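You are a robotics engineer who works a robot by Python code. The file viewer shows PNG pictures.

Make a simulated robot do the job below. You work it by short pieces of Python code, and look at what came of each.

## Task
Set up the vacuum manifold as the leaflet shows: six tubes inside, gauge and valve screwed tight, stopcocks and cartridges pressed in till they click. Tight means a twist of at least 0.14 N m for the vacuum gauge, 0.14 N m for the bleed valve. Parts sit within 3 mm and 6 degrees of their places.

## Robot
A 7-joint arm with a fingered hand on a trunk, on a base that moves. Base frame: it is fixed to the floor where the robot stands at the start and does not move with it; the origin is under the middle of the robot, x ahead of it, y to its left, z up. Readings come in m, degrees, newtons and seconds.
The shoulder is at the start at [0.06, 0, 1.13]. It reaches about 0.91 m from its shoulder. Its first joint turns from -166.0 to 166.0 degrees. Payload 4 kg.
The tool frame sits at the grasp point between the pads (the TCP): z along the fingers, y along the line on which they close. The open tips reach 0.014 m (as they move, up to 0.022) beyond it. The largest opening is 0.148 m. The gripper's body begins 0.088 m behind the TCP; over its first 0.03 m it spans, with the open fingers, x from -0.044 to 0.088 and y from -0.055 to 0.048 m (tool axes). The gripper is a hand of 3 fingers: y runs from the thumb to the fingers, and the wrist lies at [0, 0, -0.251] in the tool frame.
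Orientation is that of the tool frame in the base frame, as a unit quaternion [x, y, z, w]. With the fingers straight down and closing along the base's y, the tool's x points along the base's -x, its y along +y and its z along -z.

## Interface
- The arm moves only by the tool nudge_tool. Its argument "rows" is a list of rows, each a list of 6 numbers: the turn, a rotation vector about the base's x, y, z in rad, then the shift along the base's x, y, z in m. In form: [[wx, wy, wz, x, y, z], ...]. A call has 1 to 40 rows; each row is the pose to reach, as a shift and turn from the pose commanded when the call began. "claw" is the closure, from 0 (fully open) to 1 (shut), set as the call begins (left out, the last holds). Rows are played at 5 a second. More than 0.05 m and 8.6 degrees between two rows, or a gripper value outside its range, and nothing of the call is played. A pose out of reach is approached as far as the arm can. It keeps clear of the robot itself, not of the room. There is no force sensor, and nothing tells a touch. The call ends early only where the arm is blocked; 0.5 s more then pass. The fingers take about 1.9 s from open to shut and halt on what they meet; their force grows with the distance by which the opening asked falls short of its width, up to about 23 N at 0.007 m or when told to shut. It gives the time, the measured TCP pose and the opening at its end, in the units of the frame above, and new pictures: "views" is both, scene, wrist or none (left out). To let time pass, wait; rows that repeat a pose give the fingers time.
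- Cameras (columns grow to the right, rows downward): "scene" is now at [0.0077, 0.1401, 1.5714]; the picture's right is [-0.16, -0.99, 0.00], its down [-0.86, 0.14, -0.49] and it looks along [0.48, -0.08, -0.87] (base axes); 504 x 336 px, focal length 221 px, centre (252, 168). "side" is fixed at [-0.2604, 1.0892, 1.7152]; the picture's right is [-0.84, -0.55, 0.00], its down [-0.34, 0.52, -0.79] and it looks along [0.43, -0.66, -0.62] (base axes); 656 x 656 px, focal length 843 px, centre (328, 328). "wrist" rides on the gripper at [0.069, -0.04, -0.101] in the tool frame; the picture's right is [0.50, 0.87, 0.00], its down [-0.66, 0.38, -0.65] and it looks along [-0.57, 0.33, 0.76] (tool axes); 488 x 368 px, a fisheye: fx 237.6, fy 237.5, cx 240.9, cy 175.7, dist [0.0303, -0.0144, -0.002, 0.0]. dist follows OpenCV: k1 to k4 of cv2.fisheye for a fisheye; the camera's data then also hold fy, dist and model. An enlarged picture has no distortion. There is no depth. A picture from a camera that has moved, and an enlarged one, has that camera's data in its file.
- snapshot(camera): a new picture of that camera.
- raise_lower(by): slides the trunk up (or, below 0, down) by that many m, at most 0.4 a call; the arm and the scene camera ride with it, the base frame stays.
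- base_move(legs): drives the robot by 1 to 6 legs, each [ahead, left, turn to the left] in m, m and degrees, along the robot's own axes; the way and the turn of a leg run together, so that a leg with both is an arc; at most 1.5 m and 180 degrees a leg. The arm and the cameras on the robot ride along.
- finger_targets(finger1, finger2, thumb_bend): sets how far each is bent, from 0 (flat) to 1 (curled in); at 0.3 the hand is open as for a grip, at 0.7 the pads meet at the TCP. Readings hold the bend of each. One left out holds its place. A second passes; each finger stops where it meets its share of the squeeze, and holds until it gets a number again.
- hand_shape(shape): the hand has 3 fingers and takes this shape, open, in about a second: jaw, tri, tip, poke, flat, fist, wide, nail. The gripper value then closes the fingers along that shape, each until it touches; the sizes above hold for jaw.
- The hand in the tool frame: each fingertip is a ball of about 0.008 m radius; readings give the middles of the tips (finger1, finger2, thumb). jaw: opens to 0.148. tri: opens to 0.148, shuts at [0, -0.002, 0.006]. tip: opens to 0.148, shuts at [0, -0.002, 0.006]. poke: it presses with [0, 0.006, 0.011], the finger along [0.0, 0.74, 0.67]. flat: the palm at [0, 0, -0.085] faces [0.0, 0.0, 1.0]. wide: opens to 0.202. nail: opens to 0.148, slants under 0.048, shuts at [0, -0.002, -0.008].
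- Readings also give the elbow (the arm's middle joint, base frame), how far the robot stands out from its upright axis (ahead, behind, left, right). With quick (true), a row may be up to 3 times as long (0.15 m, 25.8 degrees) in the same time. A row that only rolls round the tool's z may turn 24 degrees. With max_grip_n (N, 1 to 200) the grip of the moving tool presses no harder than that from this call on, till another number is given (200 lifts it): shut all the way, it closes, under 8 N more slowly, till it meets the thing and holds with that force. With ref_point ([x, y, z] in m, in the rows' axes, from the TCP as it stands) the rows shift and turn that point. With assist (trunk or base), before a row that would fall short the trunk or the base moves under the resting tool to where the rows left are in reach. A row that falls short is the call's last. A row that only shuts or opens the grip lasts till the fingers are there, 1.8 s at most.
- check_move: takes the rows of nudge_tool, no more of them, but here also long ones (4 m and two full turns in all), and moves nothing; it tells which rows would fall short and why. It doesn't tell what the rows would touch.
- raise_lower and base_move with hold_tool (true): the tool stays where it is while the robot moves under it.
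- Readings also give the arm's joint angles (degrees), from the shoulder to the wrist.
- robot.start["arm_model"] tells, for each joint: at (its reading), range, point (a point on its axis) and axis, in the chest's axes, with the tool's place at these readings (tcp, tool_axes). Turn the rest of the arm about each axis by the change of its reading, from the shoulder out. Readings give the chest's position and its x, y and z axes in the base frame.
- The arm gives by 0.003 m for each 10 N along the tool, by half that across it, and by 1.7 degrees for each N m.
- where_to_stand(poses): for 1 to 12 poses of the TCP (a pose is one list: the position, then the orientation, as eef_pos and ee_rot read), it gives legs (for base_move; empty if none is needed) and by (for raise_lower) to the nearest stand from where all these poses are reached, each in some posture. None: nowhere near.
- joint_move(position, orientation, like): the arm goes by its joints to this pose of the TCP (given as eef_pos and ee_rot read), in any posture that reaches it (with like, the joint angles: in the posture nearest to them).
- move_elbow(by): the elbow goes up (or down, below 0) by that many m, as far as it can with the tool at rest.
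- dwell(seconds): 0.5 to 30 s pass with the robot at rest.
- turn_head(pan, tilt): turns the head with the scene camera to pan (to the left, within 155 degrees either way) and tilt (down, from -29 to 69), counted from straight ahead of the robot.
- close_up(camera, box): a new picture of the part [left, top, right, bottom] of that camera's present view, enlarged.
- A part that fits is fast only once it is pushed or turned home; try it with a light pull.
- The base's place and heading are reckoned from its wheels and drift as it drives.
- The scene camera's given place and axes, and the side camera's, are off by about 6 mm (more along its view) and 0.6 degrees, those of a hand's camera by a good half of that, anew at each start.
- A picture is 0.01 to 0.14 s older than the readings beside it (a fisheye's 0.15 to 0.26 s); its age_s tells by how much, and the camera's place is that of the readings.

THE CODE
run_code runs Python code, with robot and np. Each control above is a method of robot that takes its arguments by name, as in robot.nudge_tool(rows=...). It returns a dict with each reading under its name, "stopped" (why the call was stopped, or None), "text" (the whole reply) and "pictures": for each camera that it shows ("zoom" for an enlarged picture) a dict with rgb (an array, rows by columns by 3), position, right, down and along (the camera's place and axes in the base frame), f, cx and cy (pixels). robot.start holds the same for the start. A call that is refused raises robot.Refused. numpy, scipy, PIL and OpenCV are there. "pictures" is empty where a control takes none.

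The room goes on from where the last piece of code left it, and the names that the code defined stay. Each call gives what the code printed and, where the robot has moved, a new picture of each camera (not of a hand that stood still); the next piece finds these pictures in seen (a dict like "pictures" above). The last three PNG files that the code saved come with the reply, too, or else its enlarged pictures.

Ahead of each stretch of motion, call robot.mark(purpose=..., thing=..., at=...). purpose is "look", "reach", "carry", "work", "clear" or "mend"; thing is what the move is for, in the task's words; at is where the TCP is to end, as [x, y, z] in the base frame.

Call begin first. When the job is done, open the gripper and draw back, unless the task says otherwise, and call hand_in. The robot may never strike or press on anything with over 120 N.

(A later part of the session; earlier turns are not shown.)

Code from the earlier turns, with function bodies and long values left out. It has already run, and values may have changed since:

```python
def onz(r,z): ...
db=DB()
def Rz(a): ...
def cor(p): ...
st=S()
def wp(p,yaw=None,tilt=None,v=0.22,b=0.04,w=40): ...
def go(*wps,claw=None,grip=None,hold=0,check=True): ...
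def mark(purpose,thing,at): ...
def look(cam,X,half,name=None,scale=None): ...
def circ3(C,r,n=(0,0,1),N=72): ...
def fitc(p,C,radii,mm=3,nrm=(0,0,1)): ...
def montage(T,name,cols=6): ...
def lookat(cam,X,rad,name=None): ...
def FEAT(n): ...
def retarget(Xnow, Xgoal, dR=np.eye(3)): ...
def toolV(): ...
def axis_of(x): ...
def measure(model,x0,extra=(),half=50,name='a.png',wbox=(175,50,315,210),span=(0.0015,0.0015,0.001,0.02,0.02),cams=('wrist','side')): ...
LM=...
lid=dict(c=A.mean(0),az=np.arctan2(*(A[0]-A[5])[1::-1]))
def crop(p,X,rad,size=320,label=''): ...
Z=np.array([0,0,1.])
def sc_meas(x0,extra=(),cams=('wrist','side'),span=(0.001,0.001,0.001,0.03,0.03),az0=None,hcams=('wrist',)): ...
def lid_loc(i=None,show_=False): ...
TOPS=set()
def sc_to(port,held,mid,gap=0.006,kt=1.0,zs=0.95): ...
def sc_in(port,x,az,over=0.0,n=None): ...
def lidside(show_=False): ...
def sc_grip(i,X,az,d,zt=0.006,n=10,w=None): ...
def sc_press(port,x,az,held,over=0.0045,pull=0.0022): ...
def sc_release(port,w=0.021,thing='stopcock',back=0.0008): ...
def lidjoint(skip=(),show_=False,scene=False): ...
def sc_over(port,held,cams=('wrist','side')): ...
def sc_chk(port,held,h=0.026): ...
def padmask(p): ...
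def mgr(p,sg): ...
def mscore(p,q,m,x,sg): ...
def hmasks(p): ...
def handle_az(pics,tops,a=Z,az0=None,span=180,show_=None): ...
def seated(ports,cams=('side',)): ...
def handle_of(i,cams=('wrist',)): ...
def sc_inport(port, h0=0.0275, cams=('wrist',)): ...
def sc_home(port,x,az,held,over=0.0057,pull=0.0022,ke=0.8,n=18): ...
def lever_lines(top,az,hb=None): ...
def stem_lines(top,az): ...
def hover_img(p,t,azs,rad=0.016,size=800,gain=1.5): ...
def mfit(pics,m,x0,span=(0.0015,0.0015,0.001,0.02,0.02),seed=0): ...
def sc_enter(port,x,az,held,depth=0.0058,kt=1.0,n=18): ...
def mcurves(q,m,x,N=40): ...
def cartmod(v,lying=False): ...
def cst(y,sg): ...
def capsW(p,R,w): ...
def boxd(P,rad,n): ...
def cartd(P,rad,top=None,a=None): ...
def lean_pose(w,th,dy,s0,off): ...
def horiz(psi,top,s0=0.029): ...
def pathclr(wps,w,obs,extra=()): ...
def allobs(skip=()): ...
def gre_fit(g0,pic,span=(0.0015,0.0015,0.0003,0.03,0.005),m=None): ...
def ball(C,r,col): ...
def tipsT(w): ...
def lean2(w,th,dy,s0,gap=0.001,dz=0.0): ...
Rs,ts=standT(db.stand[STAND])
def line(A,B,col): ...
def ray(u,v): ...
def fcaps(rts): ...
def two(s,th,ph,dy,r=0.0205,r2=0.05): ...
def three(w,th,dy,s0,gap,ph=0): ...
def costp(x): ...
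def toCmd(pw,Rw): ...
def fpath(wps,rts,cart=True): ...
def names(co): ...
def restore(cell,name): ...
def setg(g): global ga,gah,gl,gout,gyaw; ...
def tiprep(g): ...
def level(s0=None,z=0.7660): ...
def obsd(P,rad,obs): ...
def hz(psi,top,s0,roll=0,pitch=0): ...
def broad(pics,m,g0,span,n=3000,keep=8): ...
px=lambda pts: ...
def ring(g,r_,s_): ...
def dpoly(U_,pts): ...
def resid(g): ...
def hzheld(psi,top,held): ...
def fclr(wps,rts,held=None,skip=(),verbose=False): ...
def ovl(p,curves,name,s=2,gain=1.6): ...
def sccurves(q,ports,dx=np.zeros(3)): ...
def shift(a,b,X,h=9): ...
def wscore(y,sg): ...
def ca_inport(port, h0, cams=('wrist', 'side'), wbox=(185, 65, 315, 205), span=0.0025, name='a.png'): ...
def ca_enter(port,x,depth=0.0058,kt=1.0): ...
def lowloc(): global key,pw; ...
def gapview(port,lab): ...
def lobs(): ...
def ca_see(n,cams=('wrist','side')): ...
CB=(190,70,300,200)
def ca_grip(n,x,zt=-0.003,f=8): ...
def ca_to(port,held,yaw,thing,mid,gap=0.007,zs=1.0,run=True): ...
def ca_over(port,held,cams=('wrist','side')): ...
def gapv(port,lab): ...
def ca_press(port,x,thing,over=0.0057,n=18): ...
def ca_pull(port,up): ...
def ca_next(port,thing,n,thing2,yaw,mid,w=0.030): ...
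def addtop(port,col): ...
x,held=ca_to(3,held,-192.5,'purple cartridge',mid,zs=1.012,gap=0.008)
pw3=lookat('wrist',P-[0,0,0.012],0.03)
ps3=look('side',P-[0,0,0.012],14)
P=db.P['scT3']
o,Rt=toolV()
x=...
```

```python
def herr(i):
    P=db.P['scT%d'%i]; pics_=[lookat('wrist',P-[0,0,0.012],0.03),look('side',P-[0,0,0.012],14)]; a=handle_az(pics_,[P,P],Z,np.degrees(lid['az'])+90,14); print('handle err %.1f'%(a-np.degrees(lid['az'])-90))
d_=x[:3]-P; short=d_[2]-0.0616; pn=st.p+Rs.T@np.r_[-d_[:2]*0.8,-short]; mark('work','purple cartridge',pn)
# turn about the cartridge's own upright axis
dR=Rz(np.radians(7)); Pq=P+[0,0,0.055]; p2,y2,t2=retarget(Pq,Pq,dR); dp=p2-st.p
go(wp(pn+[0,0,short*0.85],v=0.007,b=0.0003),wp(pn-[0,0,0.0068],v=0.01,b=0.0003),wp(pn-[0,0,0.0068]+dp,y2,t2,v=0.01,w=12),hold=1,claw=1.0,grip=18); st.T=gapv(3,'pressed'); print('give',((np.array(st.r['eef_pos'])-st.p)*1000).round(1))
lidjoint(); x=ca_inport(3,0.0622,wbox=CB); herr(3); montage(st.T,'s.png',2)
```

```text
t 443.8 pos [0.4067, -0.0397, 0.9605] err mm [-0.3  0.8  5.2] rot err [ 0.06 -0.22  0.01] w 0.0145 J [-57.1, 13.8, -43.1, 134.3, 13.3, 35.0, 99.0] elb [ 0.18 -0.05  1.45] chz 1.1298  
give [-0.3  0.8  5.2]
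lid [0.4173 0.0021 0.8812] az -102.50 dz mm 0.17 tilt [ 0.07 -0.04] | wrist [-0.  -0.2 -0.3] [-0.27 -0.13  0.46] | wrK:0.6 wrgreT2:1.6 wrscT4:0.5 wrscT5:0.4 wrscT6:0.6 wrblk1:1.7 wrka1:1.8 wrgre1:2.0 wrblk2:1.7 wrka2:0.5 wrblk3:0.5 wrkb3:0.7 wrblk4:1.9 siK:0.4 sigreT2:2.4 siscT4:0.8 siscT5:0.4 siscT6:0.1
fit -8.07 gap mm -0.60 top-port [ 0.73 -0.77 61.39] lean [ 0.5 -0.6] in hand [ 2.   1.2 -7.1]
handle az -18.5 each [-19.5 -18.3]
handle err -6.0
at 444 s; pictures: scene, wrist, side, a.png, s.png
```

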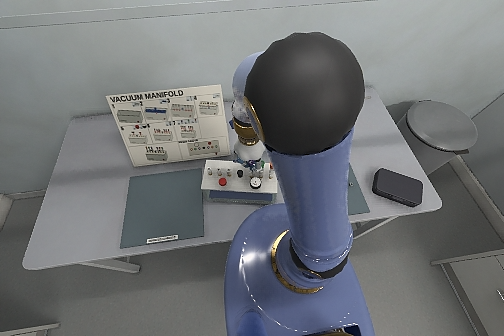

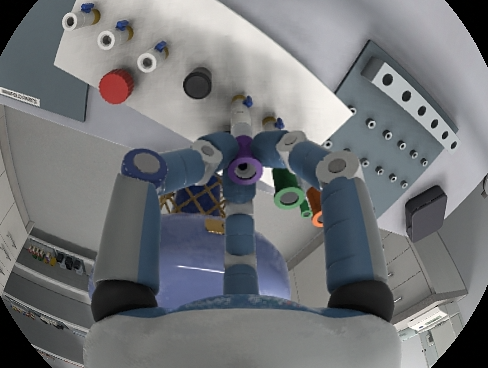

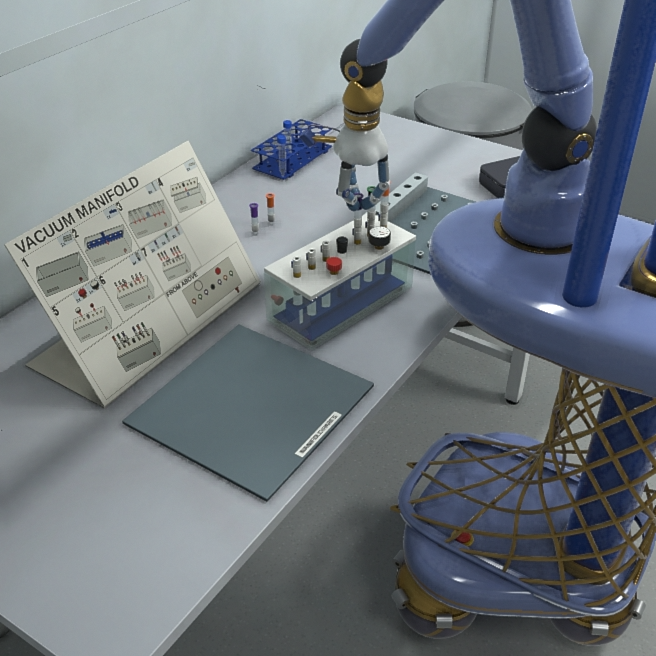

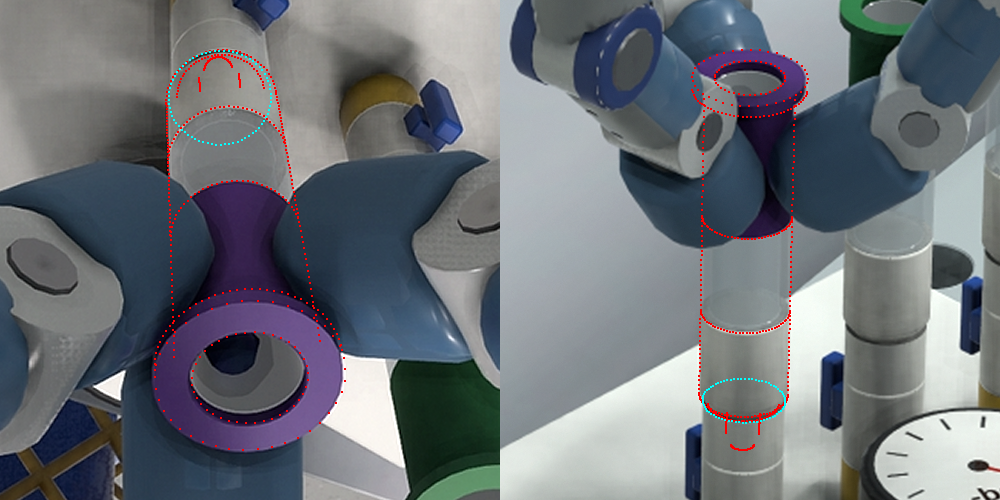

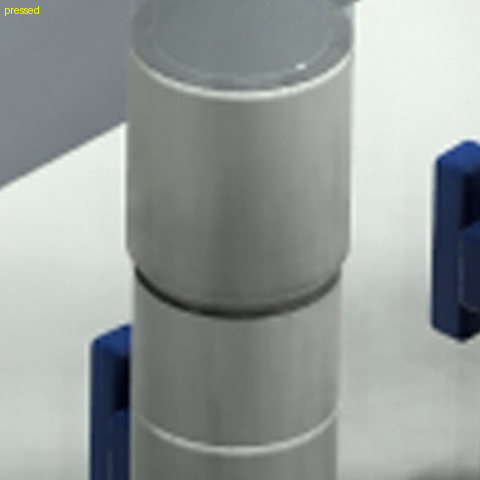

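```python
x=ca_pull(3,0.0105); herr(3)
```

```text
t 445.3 pos [0.4074, -0.039, 0.965] err mm [ 0.4  1.5 -0.8] rot err [0.07 0.12 0.12] w 0.0132 J [-57.7, 12.9, -43.6, 134.2, 12.1, 35.9, 100.0] elb [ 0.18 -0.05  1.45] chz 1.129  
lid [0.4175 0.0017 0.8809] az -102.54 dz mm -0.09 tilt [ 0.03 -0.04] | wrist [0.2 0.3 0.8] [ 0.02 -0.03 -0.08] | wrK:0.1 wrgreT2:1.9 wrscT4:0.8 wrscT5:0.3 wrscT6:0.3 wrblk1:0.3 wrka1:1.1 wrgre1:0.5 wrblk2:0.2 wrka2:0.2 wrblk3:0.2 wrblk4:0.3 wrka4:0.3 wrkb4:0.3 siK:0.1 sigreT2:2.6 siscT4:1.0 siscT5:0.5 siscT6:0.4
fit -8.63 gap mm -0.51 top-port [ 0.07 -0.2  61.49] lean [ 0.  -0.1] in hand [ 1.5  0.6 -3.5]
handle az -18.3 each [-18.8 -18. ]
handle err -5.8
at 445 s; pictures: scene, wrist, side, a.png, s.png
```

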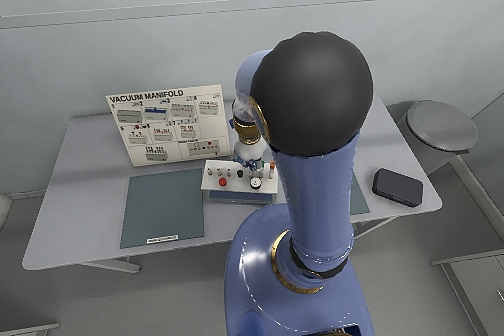

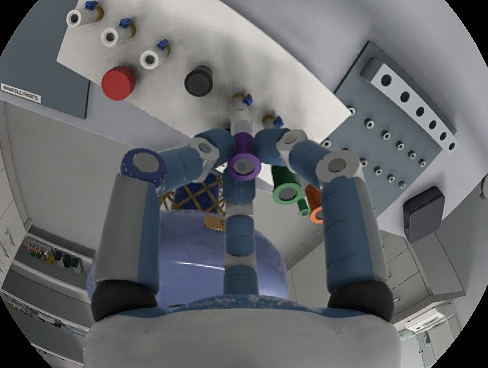

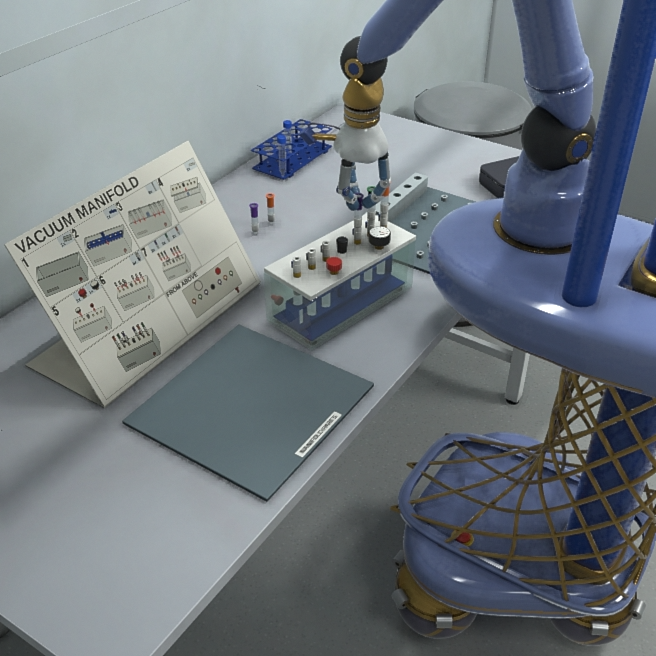

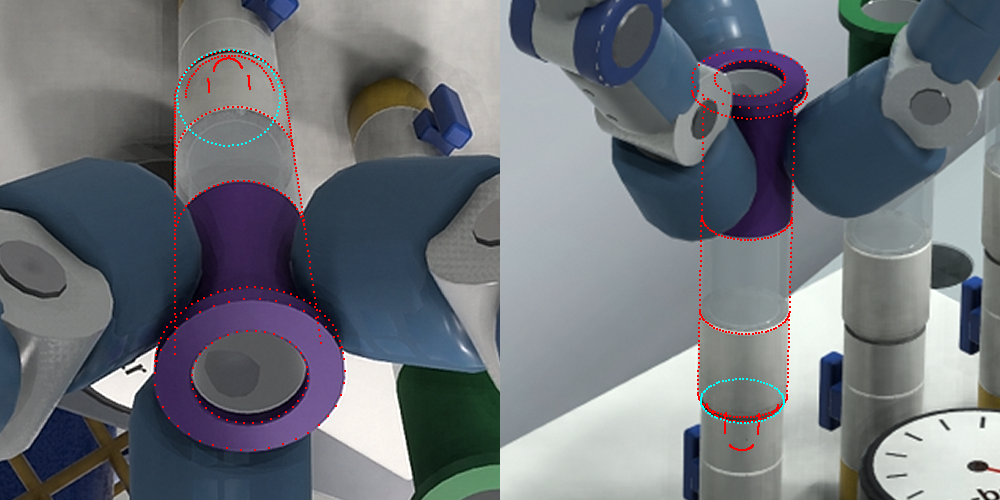

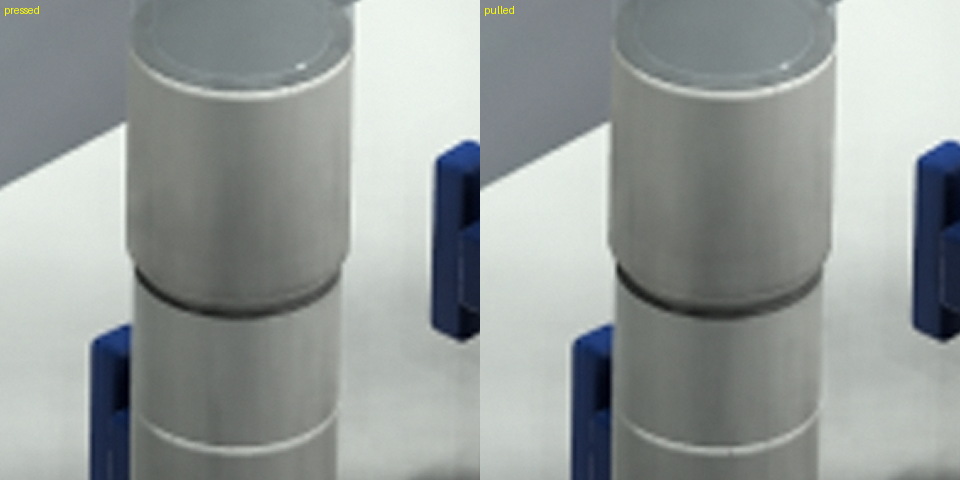

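```python
x=ca_next(3,'purple cartridge','pur1','purple cartridge',-186,[wp([0.56,-0.085,1.0],-186,[0,0,0],b=0.08)])
addtop(3,'pur')
for i in (1,2,3): LM['ct%d'%i]=LM['sct%d'%i]+[0,0,0.0615]
```

```text
t 446.5 pos [0.4075, -0.039, 0.9651] err mm [0.5 1.5 0.1] rot err [0.07 0.12 0.12] w 0.0303 J [-57.7, 12.9, -43.7, 134.2, 12.1, 35.9, 100.0] elb [ 0.18 -0.05  1.45] chz 1.1291  
[('c3', 3.9, [(0.407), (-0.04), (0.97)]), ('c2', 7.8, [(0.407), (-0.04), (0.97)]), ('pur1', 17.8, [(0.704), (-0.118), (0.845)]), ('ora1', 32.1, [(0.704), (-0.118), (0.845)]), ('c1', 36.0, [(0.407), (-0.04), (0.97)])]
t 449.8 pos [0.7044, -0.1173, 0.8439] err mm [ 0.2  0.4 -0.8] rot err [0.01 0.11 0.04] w 0.0303 J [-16.1, 66.9, -31.1, 61.7, 33.6, 59.6, 79.7] elb [ 0.41 -0.05  1.23] chz 1.1292  
locate [-0.1  -0.01  0.14] [ 0.   -0.01  0.  ] blk2:0.1 blk3:0.2 rejected []
fit -11.01 top [ 0.7055 -0.1119  0.8188] tilt [-0.09  0.01] dz wrist -0.9 others -11.01/0.0 -11.01/0.0 -11.00/0.0 -11.00/0.0
in hand [ 0.3  0.9 25.4] [-0.1 -0.1]
moved [-0.3  0.1  0.1]
at 450 s; pictures: scene, wrist, side, a.png
```

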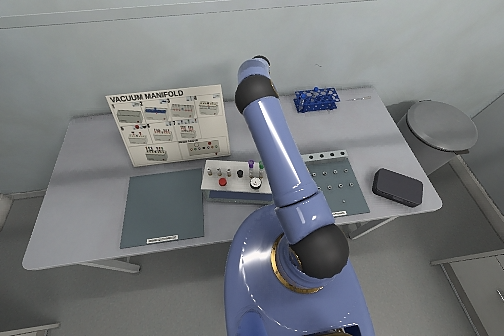

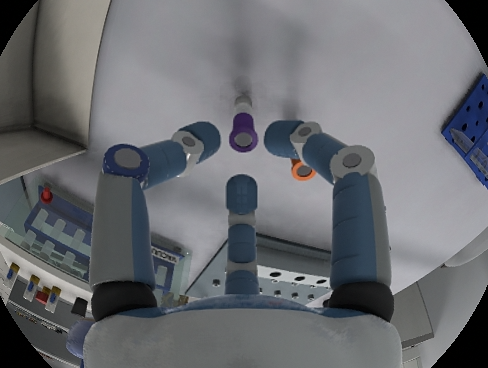

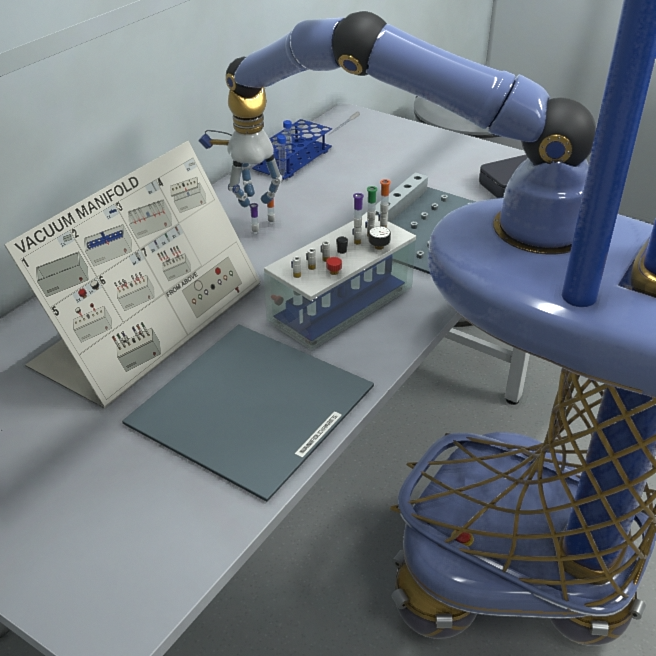

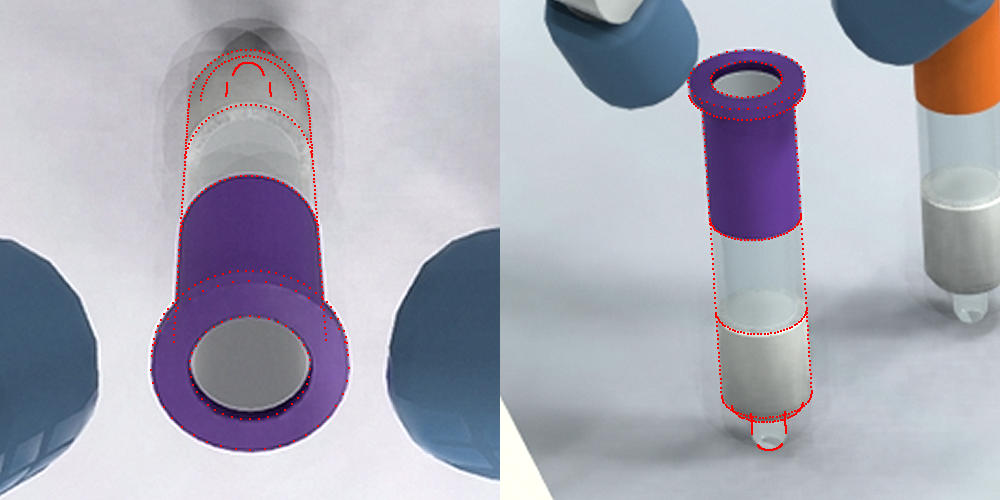

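```python
x,held=ca_grip('pur1',x); assert np.hypot(*held['ax'][:2])<0.07
mid=[wp(st.p+[0,0,0.06],v=0.12,b=0.025),wp([0.54,-0.06,1.0],b=0.1)]
x,held=ca_to(4,held,-192.5,'purple cartridge',mid,zs=1.012,gap=0.008)
```

```text
to [  0.2  -0.9 -28.4]
t 451.1 pos [0.7049, -0.1185, 0.8154] err mm [ 0.5  0.1 -0.9] rot err [0.   0.   0.04] w 0.0303 J [-15.4, 70.1, -30.2, 60.2, 34.1, 57.6, 79.6] elb [ 0.42 -0.06  1.22] chz 1.1292  
t 452.6 pos [0.7049, -0.1183, 0.8154] err mm [ 0.5  0.3 -0.9] rot err [0.   0.   0.04] w 0.0101 J [-15.4, 70.1, -30.1, 60.3, 34.1, 57.6, 79.6] elb [ 0.42 -0.06  1.22] chz 1.1292  
[[0.0092, 0.0046, 0.0044], [-0.0116, 0.0064, 0.0055], [-0.0003, -0.0134, 0.0065]]
locate [0. 0. 0.] [0. 0. 0.]  rejected []
fit -7.65 top [ 0.7045 -0.1115  0.8193] tilt [-0.93  0.85] dz wrist 0.2 others -7.65/0.1 -7.65/0.0 -7.64/0.1 -7.61/0.1
in hand [-1.3 -1.1 -4.2] [-1.1 -0.8]
[('table', 6.9, [(0.704), (-0.119), (0.821)]), ('h4', 15.4, [(0.427), (0.037), (0.981)]), ('ora1', 24.5, [(0.704), (-0.119), (0.821)]), ('p5', 27.1, [(0.427), (0.037), (0.981)]), ('valve', 33.1, [(0.427), (0.037), (0.981)])]
t 455.9 pos [0.428, 0.036, 0.9824] err mm [ 0.9 -0.6  1.7] rot err [-0.27  0.27 -0.01] w 0.0104 J [-63.0, 19.1, -42.6, 122.7, 19.8, 45.7, 109.8] elb [ 0.18 -0.01  1.44] chz 1.1291  
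lid [0.4174 0.0018 0.8811] az -102.49 dz mm 0.09 tilt [0.   0.08] | wrist [0.6 0.2 1.4] [-0.01 -0.    0.06] | wrscT5:1.1 wrscT6:1.0 wrblk1:0.3 wrka1:0.9 wrblk2:0.3 wrka2:0.2 wrkb2:0.1 wrblk3:0.3 siK:1.4 sigreT2:1.5 sioraT1:1.5 sipurT3:0.9 siscT5:0.1 siscT6:0.3
fit -8.59 top [0.4255 0.0392 0.9858] tilt [ 0.39 -0.22] dz wrist 0.3 others -8.58/0.0 -8.58/0.0 -8.58/0.0 -8.57/0.1
in hand [-1.5 -0.4 -4.4] [-1.  -0.3]
tip-bore [-1.06 -1.34  8.74]
at 456 s; pictures: scene, wrist, side, a.png
```

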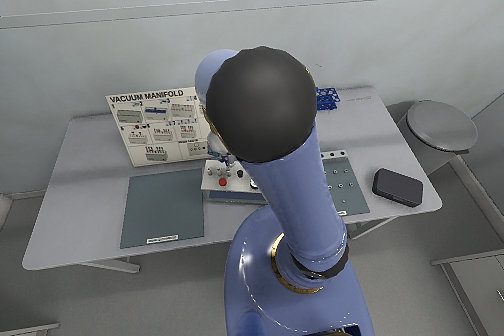

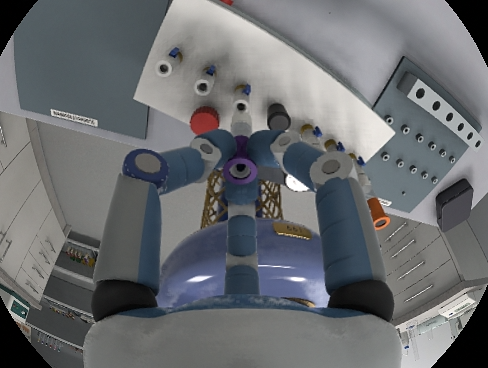

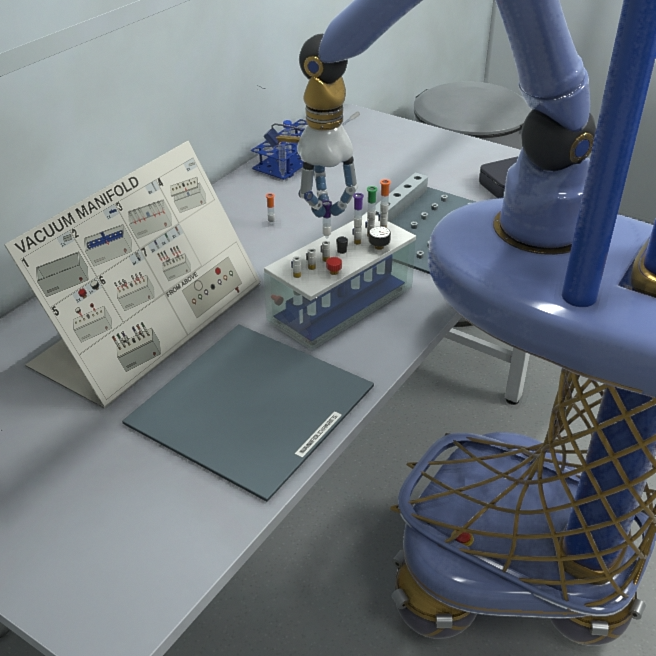

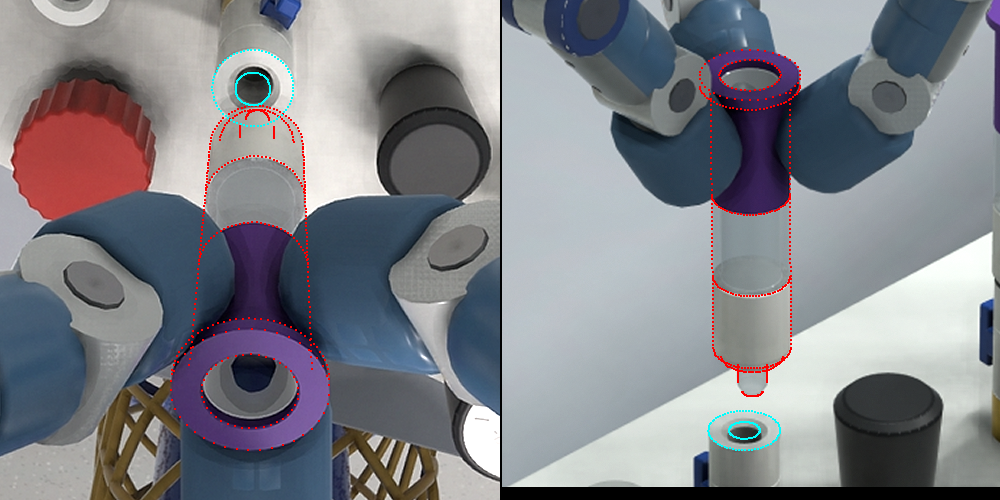

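```python
def ca_in(port,x,held,depth=0.0062):
    ca_enter(port,x,depth=depth); TOPS.discard('scT%d'%port); lidjoint(); P=db.P['scT%d'%port]; o,Rt=toolV()
    x,h2=measure('cart',np.r_[o+Rt@held['top'],0,0],[circ3(P,0.003),circ3(P,0.007)],half=28,wbox=CB,span=(0.001,0.001,0.0012,0.015,0.015)); e=x[:3]-axis_of(x)*0.07-P; print('tip-bore',(e*1000).round(2))
    return x,bool(np.hypot(e[0],e[1])<0.0006 and e[2]<-0.0022 and np.hypot(*x[3:5])<0.04)
x,ok=ca_in(4,x,held)
if ok: x=ca_press(4,x,'purple cartridge',over=0.0068); montage(st.T,'s.png',2)
```

```text
corr [ 0.6  1.6 -7.2] 0.0 [-0.2 -0.4 -0. ]
t 457.6 pos [0.4289, 0.0399, 0.9673] err mm [1.1 1.7 1.5] rot err [-0.1   0.21 -0.02] w 0.0108 J [-62.2, 21.0, -41.3, 123.4, 21.6, 43.0, 108.6] elb [ 0.19 -0.01  1.43] chz 1.1291  
lid [0.4176 0.0014 0.8809] az -102.53 dz mm -0.12 tilt [-0.06  0.06] | wrist [1.1 0.6 0.5] [ 0.03  0.07 -0.01] | wroraT1:0.2 wrscT5:0.2 wrscT6:0.2 wrblk1:0.5 wrka1:0.2 wrblk2:0.3 wrka2:0.4 wrkb2:0.1 wrblk3:0.2 siK:1.5 sigreT2:1.7 sioraT1:1.4 sipurT3:1.0 siscT5:0.2 siscT6:0.4
fit -8.50 top [0.4265 0.0422 0.9729] tilt [0.26 1.44] dz wrist -0.1 others -8.49/0.0 -8.49/0.1 -8.48/0.0 -8.47/0.1
in hand [-1.8 -0.6 -5.5] [-0.9 -2. ]
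tip-bore [-0.07  0.   -3.95]
t 459.5 pos [0.4277, 0.038, 0.9605] err mm [0.1 1.  6. ] rot err [-0.    0.08  0.1 ] w 0.0122 J [-61.3, 21.7, -40.6, 123.9, 22.7, 41.9, 107.5] elb [ 0.19 -0.    1.43] chz 1.1293  
give [0.1 1.  6. ]
lid [0.4175 0.0016 0.881 ] az -102.50 dz mm -0.02 tilt [-0.03  0.04] | wrist [0.6 0.2 0.7] [0.05 0.01 0.04] | wroraT1:0.3 wrscT5:0.1 wrscT6:0.0 wrblk1:0.3 wrka1:0.2 wrblk2:0.5 wrka2:0.2 wrkb2:0.1 wrblk3:0.3 wrkb3:0.5 wrblk4:0.1 siK:1.2 sigreT2:1.2 sioraT1:1.6 siscT5:0.1 siscT6:0.4
fit -8.03 gap mm -0.93 top-port [-0.76 -1.21 61.06] lean [-0.6 -1.2] in hand [-1.7  1.  -7.4]
at 460 s; pictures: scene, wrist, side, a.png, s.png
```

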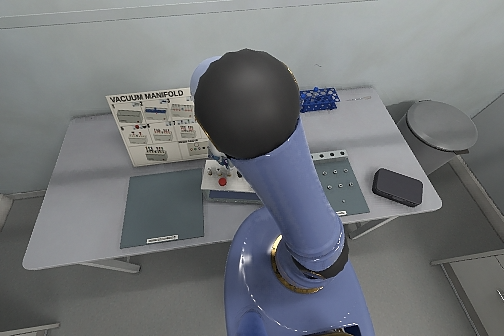

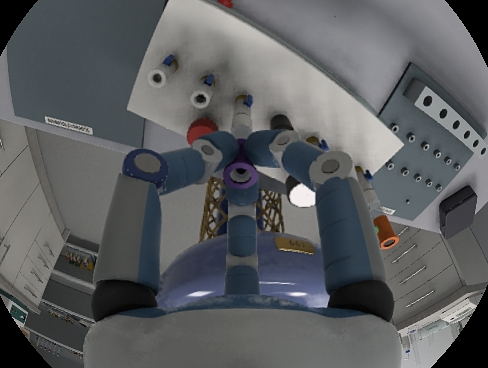

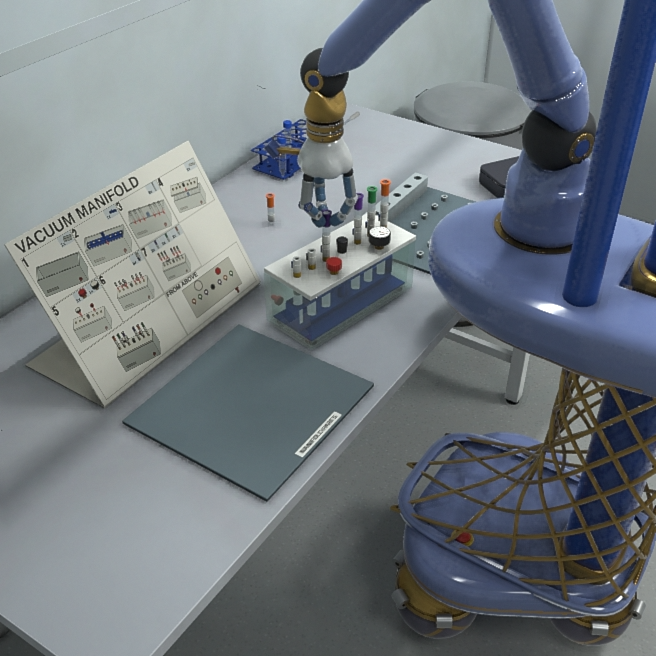

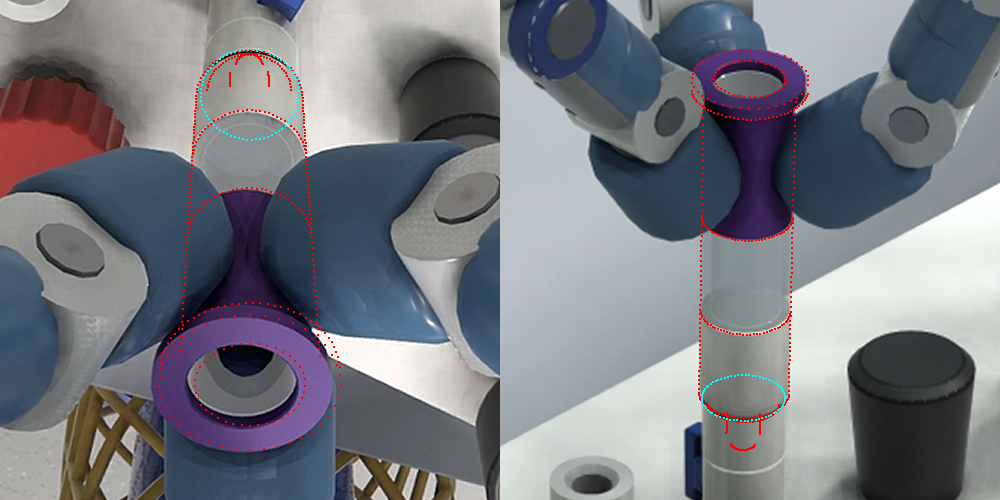

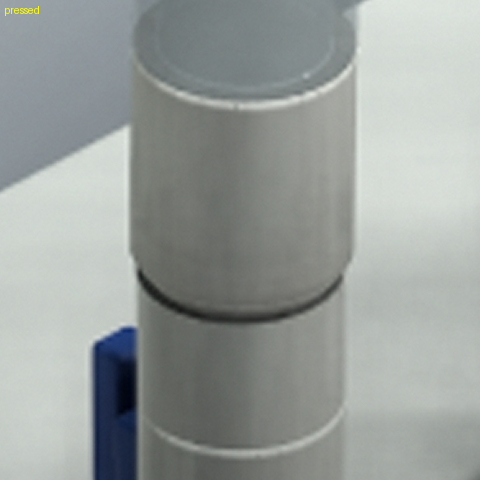

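```python
x=ca_pull(4,0.0112); P=db.P['scT4']; assert x[2]-P[2]<0.0622
import shutil; shutil.copy('a.png','b.png')
x=ca_next(4,'purple cartridge','ora1','orange cartridge',-192.5,[wp([0.56,-0.07,1.0],-192.5,[0,0,0],b=0.08)]); addtop(4,'pur'); LM['ct4']=LM['sct4']+[0,0,0.0615]
```

```text
t 461.0 pos [0.4282, 0.0369, 0.9655] err mm [ 0.6 -0.1 -0.2] rot err [-0.1   0.21 -0.02] w 0.0117 J [-61.7, 21.1, -41.0, 123.8, 21.9, 42.6, 108.1] elb [ 0.19 -0.01  1.43] chz 1.1292  
lid [0.4175 0.0016 0.881 ] az -102.51 dz mm -0.03 tilt [-0.01  0.05] | wrist [0.6 0.1 0.9] [ 0.02  0.04 -0.02] | wrscT5:1.3 wrscT6:1.1 wrblk1:0.5 wrka1:0.4 wrblk2:0.0 wrka2:0.1 wrkb2:0.1 wrblk3:0.4 wrkb3:0.3 siK:1.1 sigreT2:0.9 sioraT1:1.9 siscT5:0.2 siscT6:0.4
fit -8.40 gap mm -0.66 top-port [-0.65 -0.47 61.34] lean [-0.7 -0.3] in hand [-2.1 -0.3 -3.5]
t 462.2 pos [0.4268, 0.0373, 0.9656] err mm [-0.8  0.3  0.7] rot err [-0.1   0.21 -0.02] w 0.0298 J [-61.8, 21.0, -41.1, 123.7, 21.8, 42.7, 108.2] elb [ 0.19 -0.01  1.43] chz 1.1293  
[('c4', 3.8, [(0.428), (0.037), (0.97)]), ('ora1', 17.9, [(0.699), (-0.169), (0.845)]), ('c3', 45.2, [(0.474), (-0.0), (1.006)]), ('p5', 49.5, [(0.428), (0.037), (0.97)]), ('p4', 51.0, [(0.428), (0.037), (0.97)])]
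t 465.5 pos [0.6988, -0.167, 0.8437] err mm [-0.3  1.6 -1. ] rot err [0.01 0.11 0.1 ] w 0.0299 J [-12.2, 66.6, -32.3, 63.3, 34.8, 59.1, 80.4] elb [ 0.42 -0.08  1.24] chz 1.1294  
locate [-0.07  0.38  0.18] [-0.02 -0.02  0.02] blk2:0.3 blk3:0.1 blk4:0.1 ka4:0.3 rejected []
fit -13.60 top [ 0.701  -0.1629  0.8188] tilt [-0.05 -0.  ] dz wrist -0.6 others -13.60/0.0 -13.60/0.0 -13.60/0.0 -13.60/0.0
in hand [ 1.3  0.8 24.5] [-0.1 -0. ]
moved [-0.2  0.1  0.1]
at 466 s; pictures: scene, wrist, side, s.png, b.png, a.png
```

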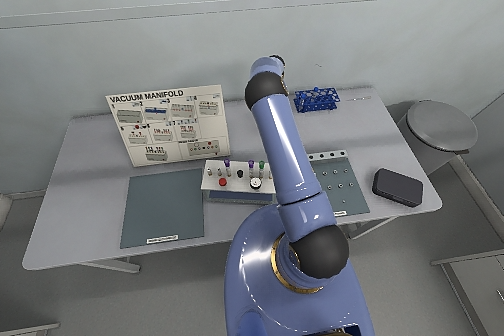

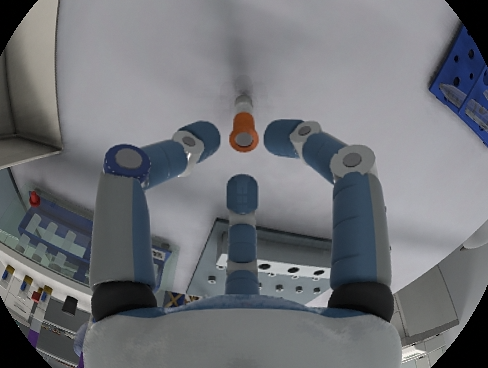

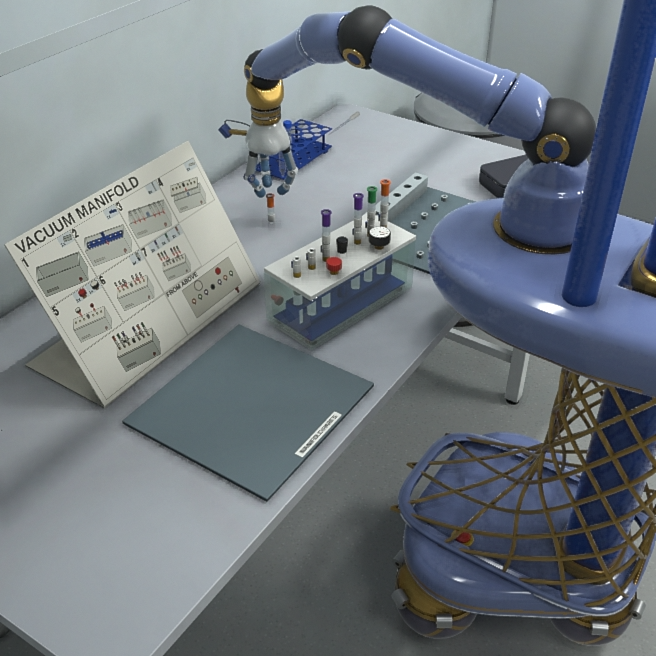

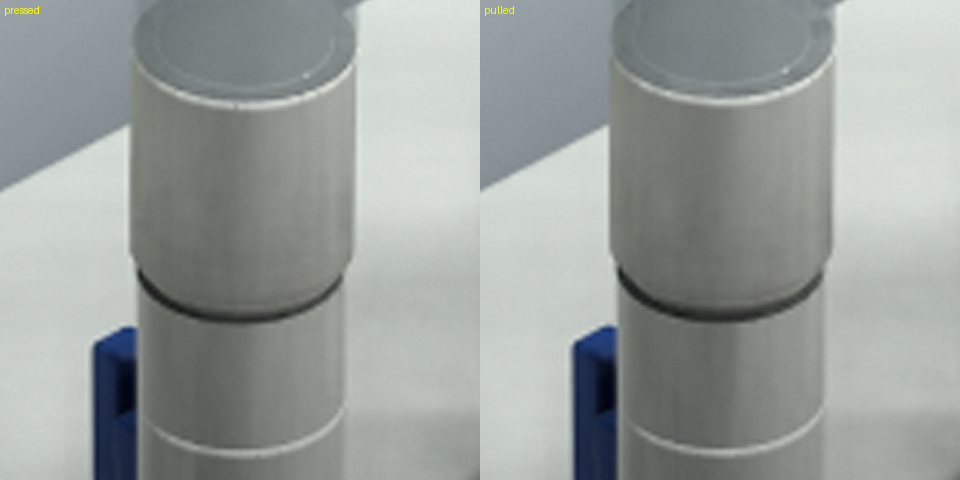

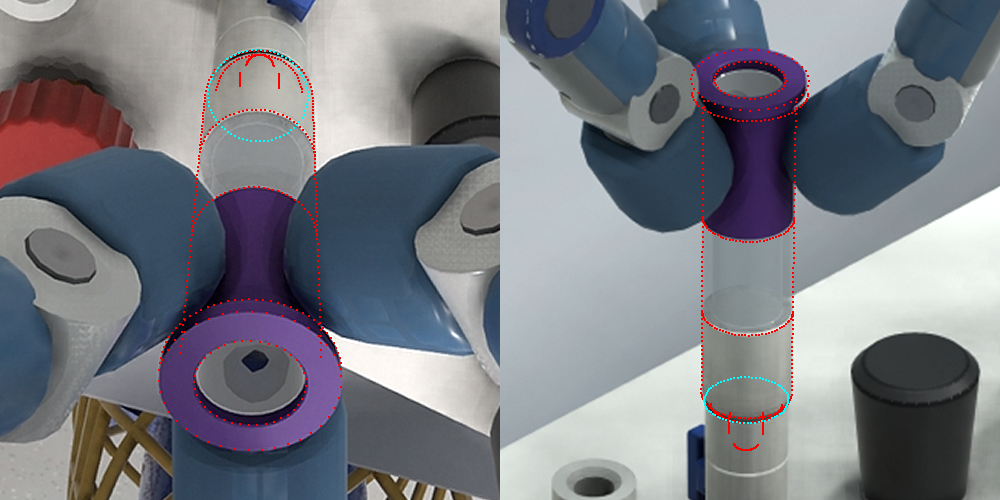

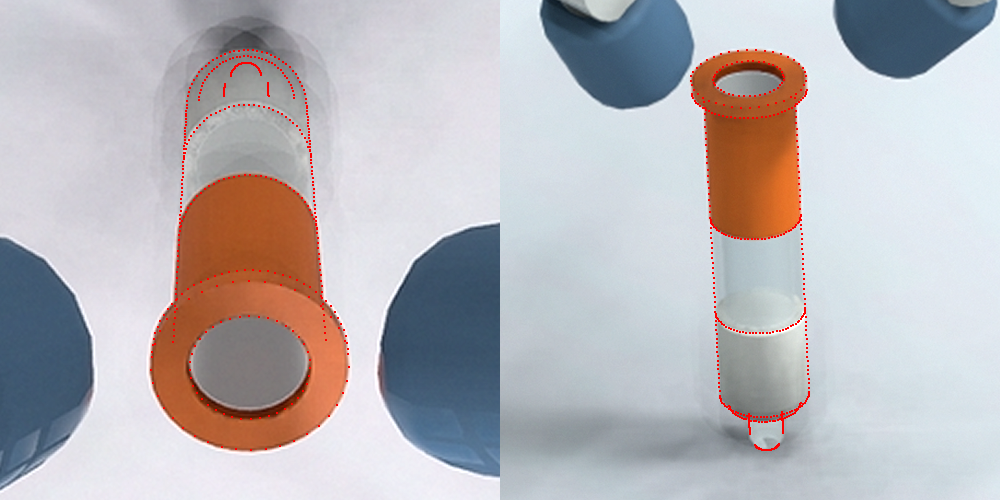

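```python
x,held=ca_grip('ora1',x); assert np.hypot(*held['ax'][:2])<0.07
mid=[wp(st.p+[0,0,0.06],v=0.12,b=0.025),wp([0.52,-0.005,1.005],b=0.1)]
x,held=ca_to(5,held,-192.5,'orange cartridge',mid,zs=1.012,gap=0.008)
```

```text
to [  1.1  -1.1 -27.5]
t 466.7 pos [0.6989, -0.1686, 0.817] err mm [-1.3  1.1 -0.2] rot err [0.01 0.11 0.1 ] w 0.0299 J [-11.4, 69.6, -31.3, 61.9, 35.4, 57.3, 80.4] elb [ 0.42 -0.08  1.22] chz 1.1294  
t 468.0 pos [0.6987, -0.1687, 0.8172] err mm [-1.5  1.   0. ] rot err [0.01 0.11 0.1 ] w 0.0099 J [-11.4, 69.5, -31.3, 61.9, 35.4, 57.3, 80.3] elb [ 0.42 -0.08  1.22] chz 1.1294  
[[0.0119, 0.0071, 0.0066], [-0.0103, 0.0055, 0.0063], [-0.0002, -0.0123, 0.0062]]
locate [-0.29 -0.74  0.37] [ 0.03 -0.01  0.  ] blk2:0.1 rejected []
fit -11.09 top [ 0.7025 -0.1634  0.8194] tilt [0.77 0.14] dz wrist -0.8 others -11.09/0.0 -11.09/0.0 -11.09/0.0 -11.09/0.0
in hand [ 1.3  0.2 -2.6] [ 0.6 -0.3]
[('table', 6.0, [(0.7), (-0.17), (0.822)]), ('c4', 12.3, [(0.433), (0.072), (0.982)]), ('h5', 15.4, [(0.433), (0.072), (0.982)]), ('p6', 27.0, [(0.433), (0.072), (0.982)]), ('p4', 27.1, [(0.433), (0.072), (0.982)])]
t 471.5 pos [0.43, 0.0746, 0.9819] err mm [-3.   2.1 -0.4] rot err [-0.15  0.34 -0.02] w 0.0098 J [-69.1, 22.4, -44.3, 119.3, 21.5, 45.9, 113.9] elb [0.18 0.01 1.43] chz 1.1296  
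lid [0.4171 0.0022 0.8814] az -102.47 dz mm 0.40 tilt [0.01 0.06] | wrist [ 0.6 -0.6 -0.3] [0.04 0.   0.01] | wrgreT2:2.8 wroraT1:2.6 wrblk1:0.2 wrka1:0.3 wrblk2:0.2 wrka2:0.3 siK:1.2 sigreT2:1.4 sioraT1:1.3 sipurT3:0.8 siscT6:0.5
fit -11.70 top [0.4327 0.076  0.9842] tilt [-0.48  0.59] dz wrist 0.8 others -11.70/0.0 -11.70/0.0 -11.70/0.0 -11.70/0.0
in hand [ 2.  -0.6 -2.6] [-0.1 -0.5]
tip-bore [-0.05 -0.07  6.85]
at 472 s; pictures: scene, wrist, side, a.png
```

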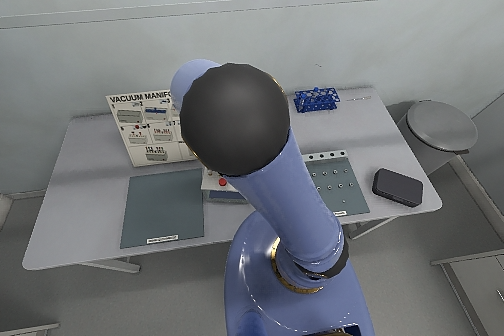

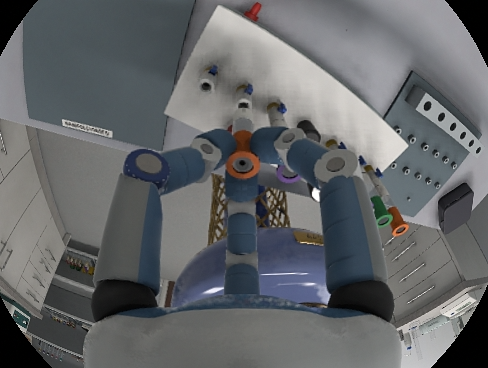

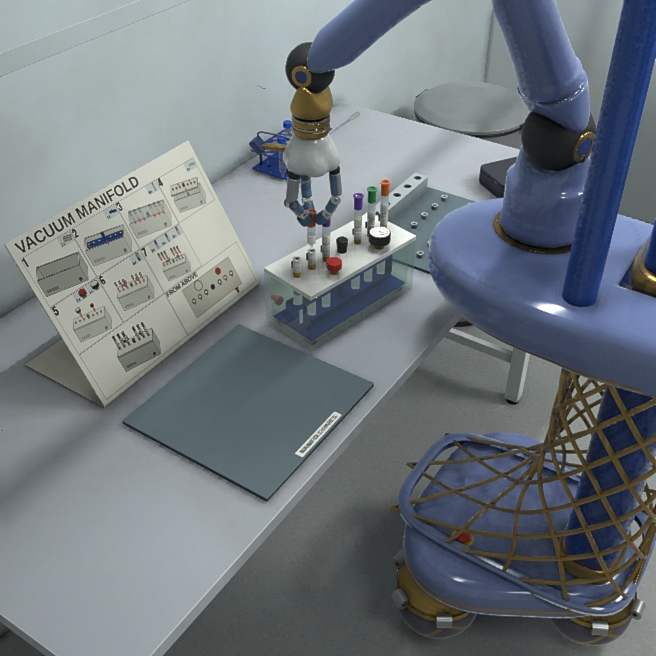

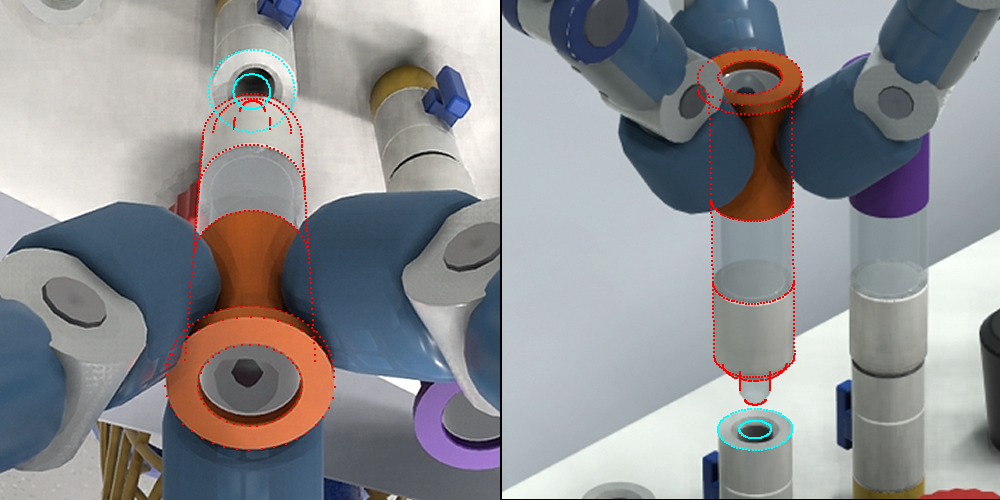

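```python
lidjoint(); P=db.P['scT5']; x,held=measure('cart',x,[circ3(P,0.003),circ3(P,0.007)],half=28,wbox=CB,span=(0.0007,0.0007,0.0007,0.015,0.015),name='b.png'); print('tip-bore',((x[:3]-axis_of(x)*0.07-P)*1000).round(2))
x,ok=ca_in(5,x,held)
if ok: x=ca_press(5,x,'orange cartridge',over=0.0066); montage(st.T,'s.png',2)
```

```text
drop ('wrist', 'greT2')
lid [0.4173 0.0018 0.8811] az -102.52 dz mm 0.13 tilt [-0.02  0.1 ] | wrist [ 0.5 -0.4 -0.1] [ 0.05  0.03 -0.01] | wroraT1:0.2 wrscT5:0.2 wrscT6:0.1 wrblk1:0.3 wrka1:0.2 wrblk2:0.2 wrka2:0.3 siK:1.3 sigreT2:1.5 sioraT1:1.2 sipurT3:1.0 siscT5:0.2 siscT6:0.2
fit -11.67 top [0.4326 0.0761 0.9843] tilt [-0.42  0.61] dz wrist 1.0 others -11.67/0.0 -11.67/0.0 -11.67/0.0 -11.67/0.0
in hand [ 2.1 -0.8 -2.7] [-0.1 -0.6]
tip-bore [-0.47  0.41  7.24]
corr [ 1.  -1.1 -5.7] -0.0 [0.6 0.4 0. ]
t 473.2 pos [0.4327, 0.0727, 0.9711] err mm [-1.2  1.4  2.2] rot err [-0.16  0.2  -0.01] w 0.0116 J [-66.9, 23.8, -42.8, 119.5, 23.7, 44.8, 111.5] elb [0.19 0.01 1.43] chz 1.1296  
drop ('wrist', 'greT2')
lid [0.4174 0.0018 0.8811] az -102.48 dz mm 0.14 tilt [0.02 0.07] | wrist [-0.2 -0.5  0.1] [-0.01 -0.02  0.01] | wroraT1:0.5 wrpurT4:0.6 wrblk1:0.4 wrka1:0.6 wrblk2:0.1 wrka2:0.4 wrkb2:0.6 wrblk3:0.4 siK:1.1 sigreT2:1.0 sioraT1:1.5 sipurT3:1.0 siscT6:0.2
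fit -11.79 top [0.435  0.0756 0.9749] tilt [1.16 0.4 ] dz wrist -0.8 others -11.79/0.0 -11.79/0.0 -11.79/0.0 -11.79/0.0
in hand [ 1.8 -0.4 -4.3] [ 1.  -1.2]
tip-bore [ 0.02  0.16 -2.23]
t 475.5 pos [0.4341, 0.0721, 0.9614] err mm [1.2 1.2 5.2] rot err [ 0.14 -0.18 -0.01] w 0.0114 J [-66.1, 24.6, -41.9, 120.3, 24.9, 43.0, 110.4] elb [0.19 0.02 1.42] chz 1.1303  
give [1.2 1.2 5.2]
lid [0.4173 0.0019 0.8812] az -102.43 dz mm 0.24 tilt [ 0.02 -0.02] | wrist [-0.2  0.8  0.6] [0.04 0.02 0.04] | wrgreT2:3.3 wroraT1:0.7 wrpurT4:1.7 wrscT6:0.8 wrblk1:0.8 wrka1:0.6 wrblk2:0.6 wrka2:0.6 wrkb2:1.4 wrblk3:0.1 siK:1.7 sigreT2:1.0 sioraT1:1.7 sipurT3:1.3 sipurT4:2.7 siscT6:0.7
fit -11.23 gap mm -0.93 top-port [ 1.82 -2.08 61.01] lean [ 1.6 -1.7] in hand [ 3.1  1.  -6. ]
at 475 s; pictures: scene, wrist, side, b.png, a.png, s.png
```

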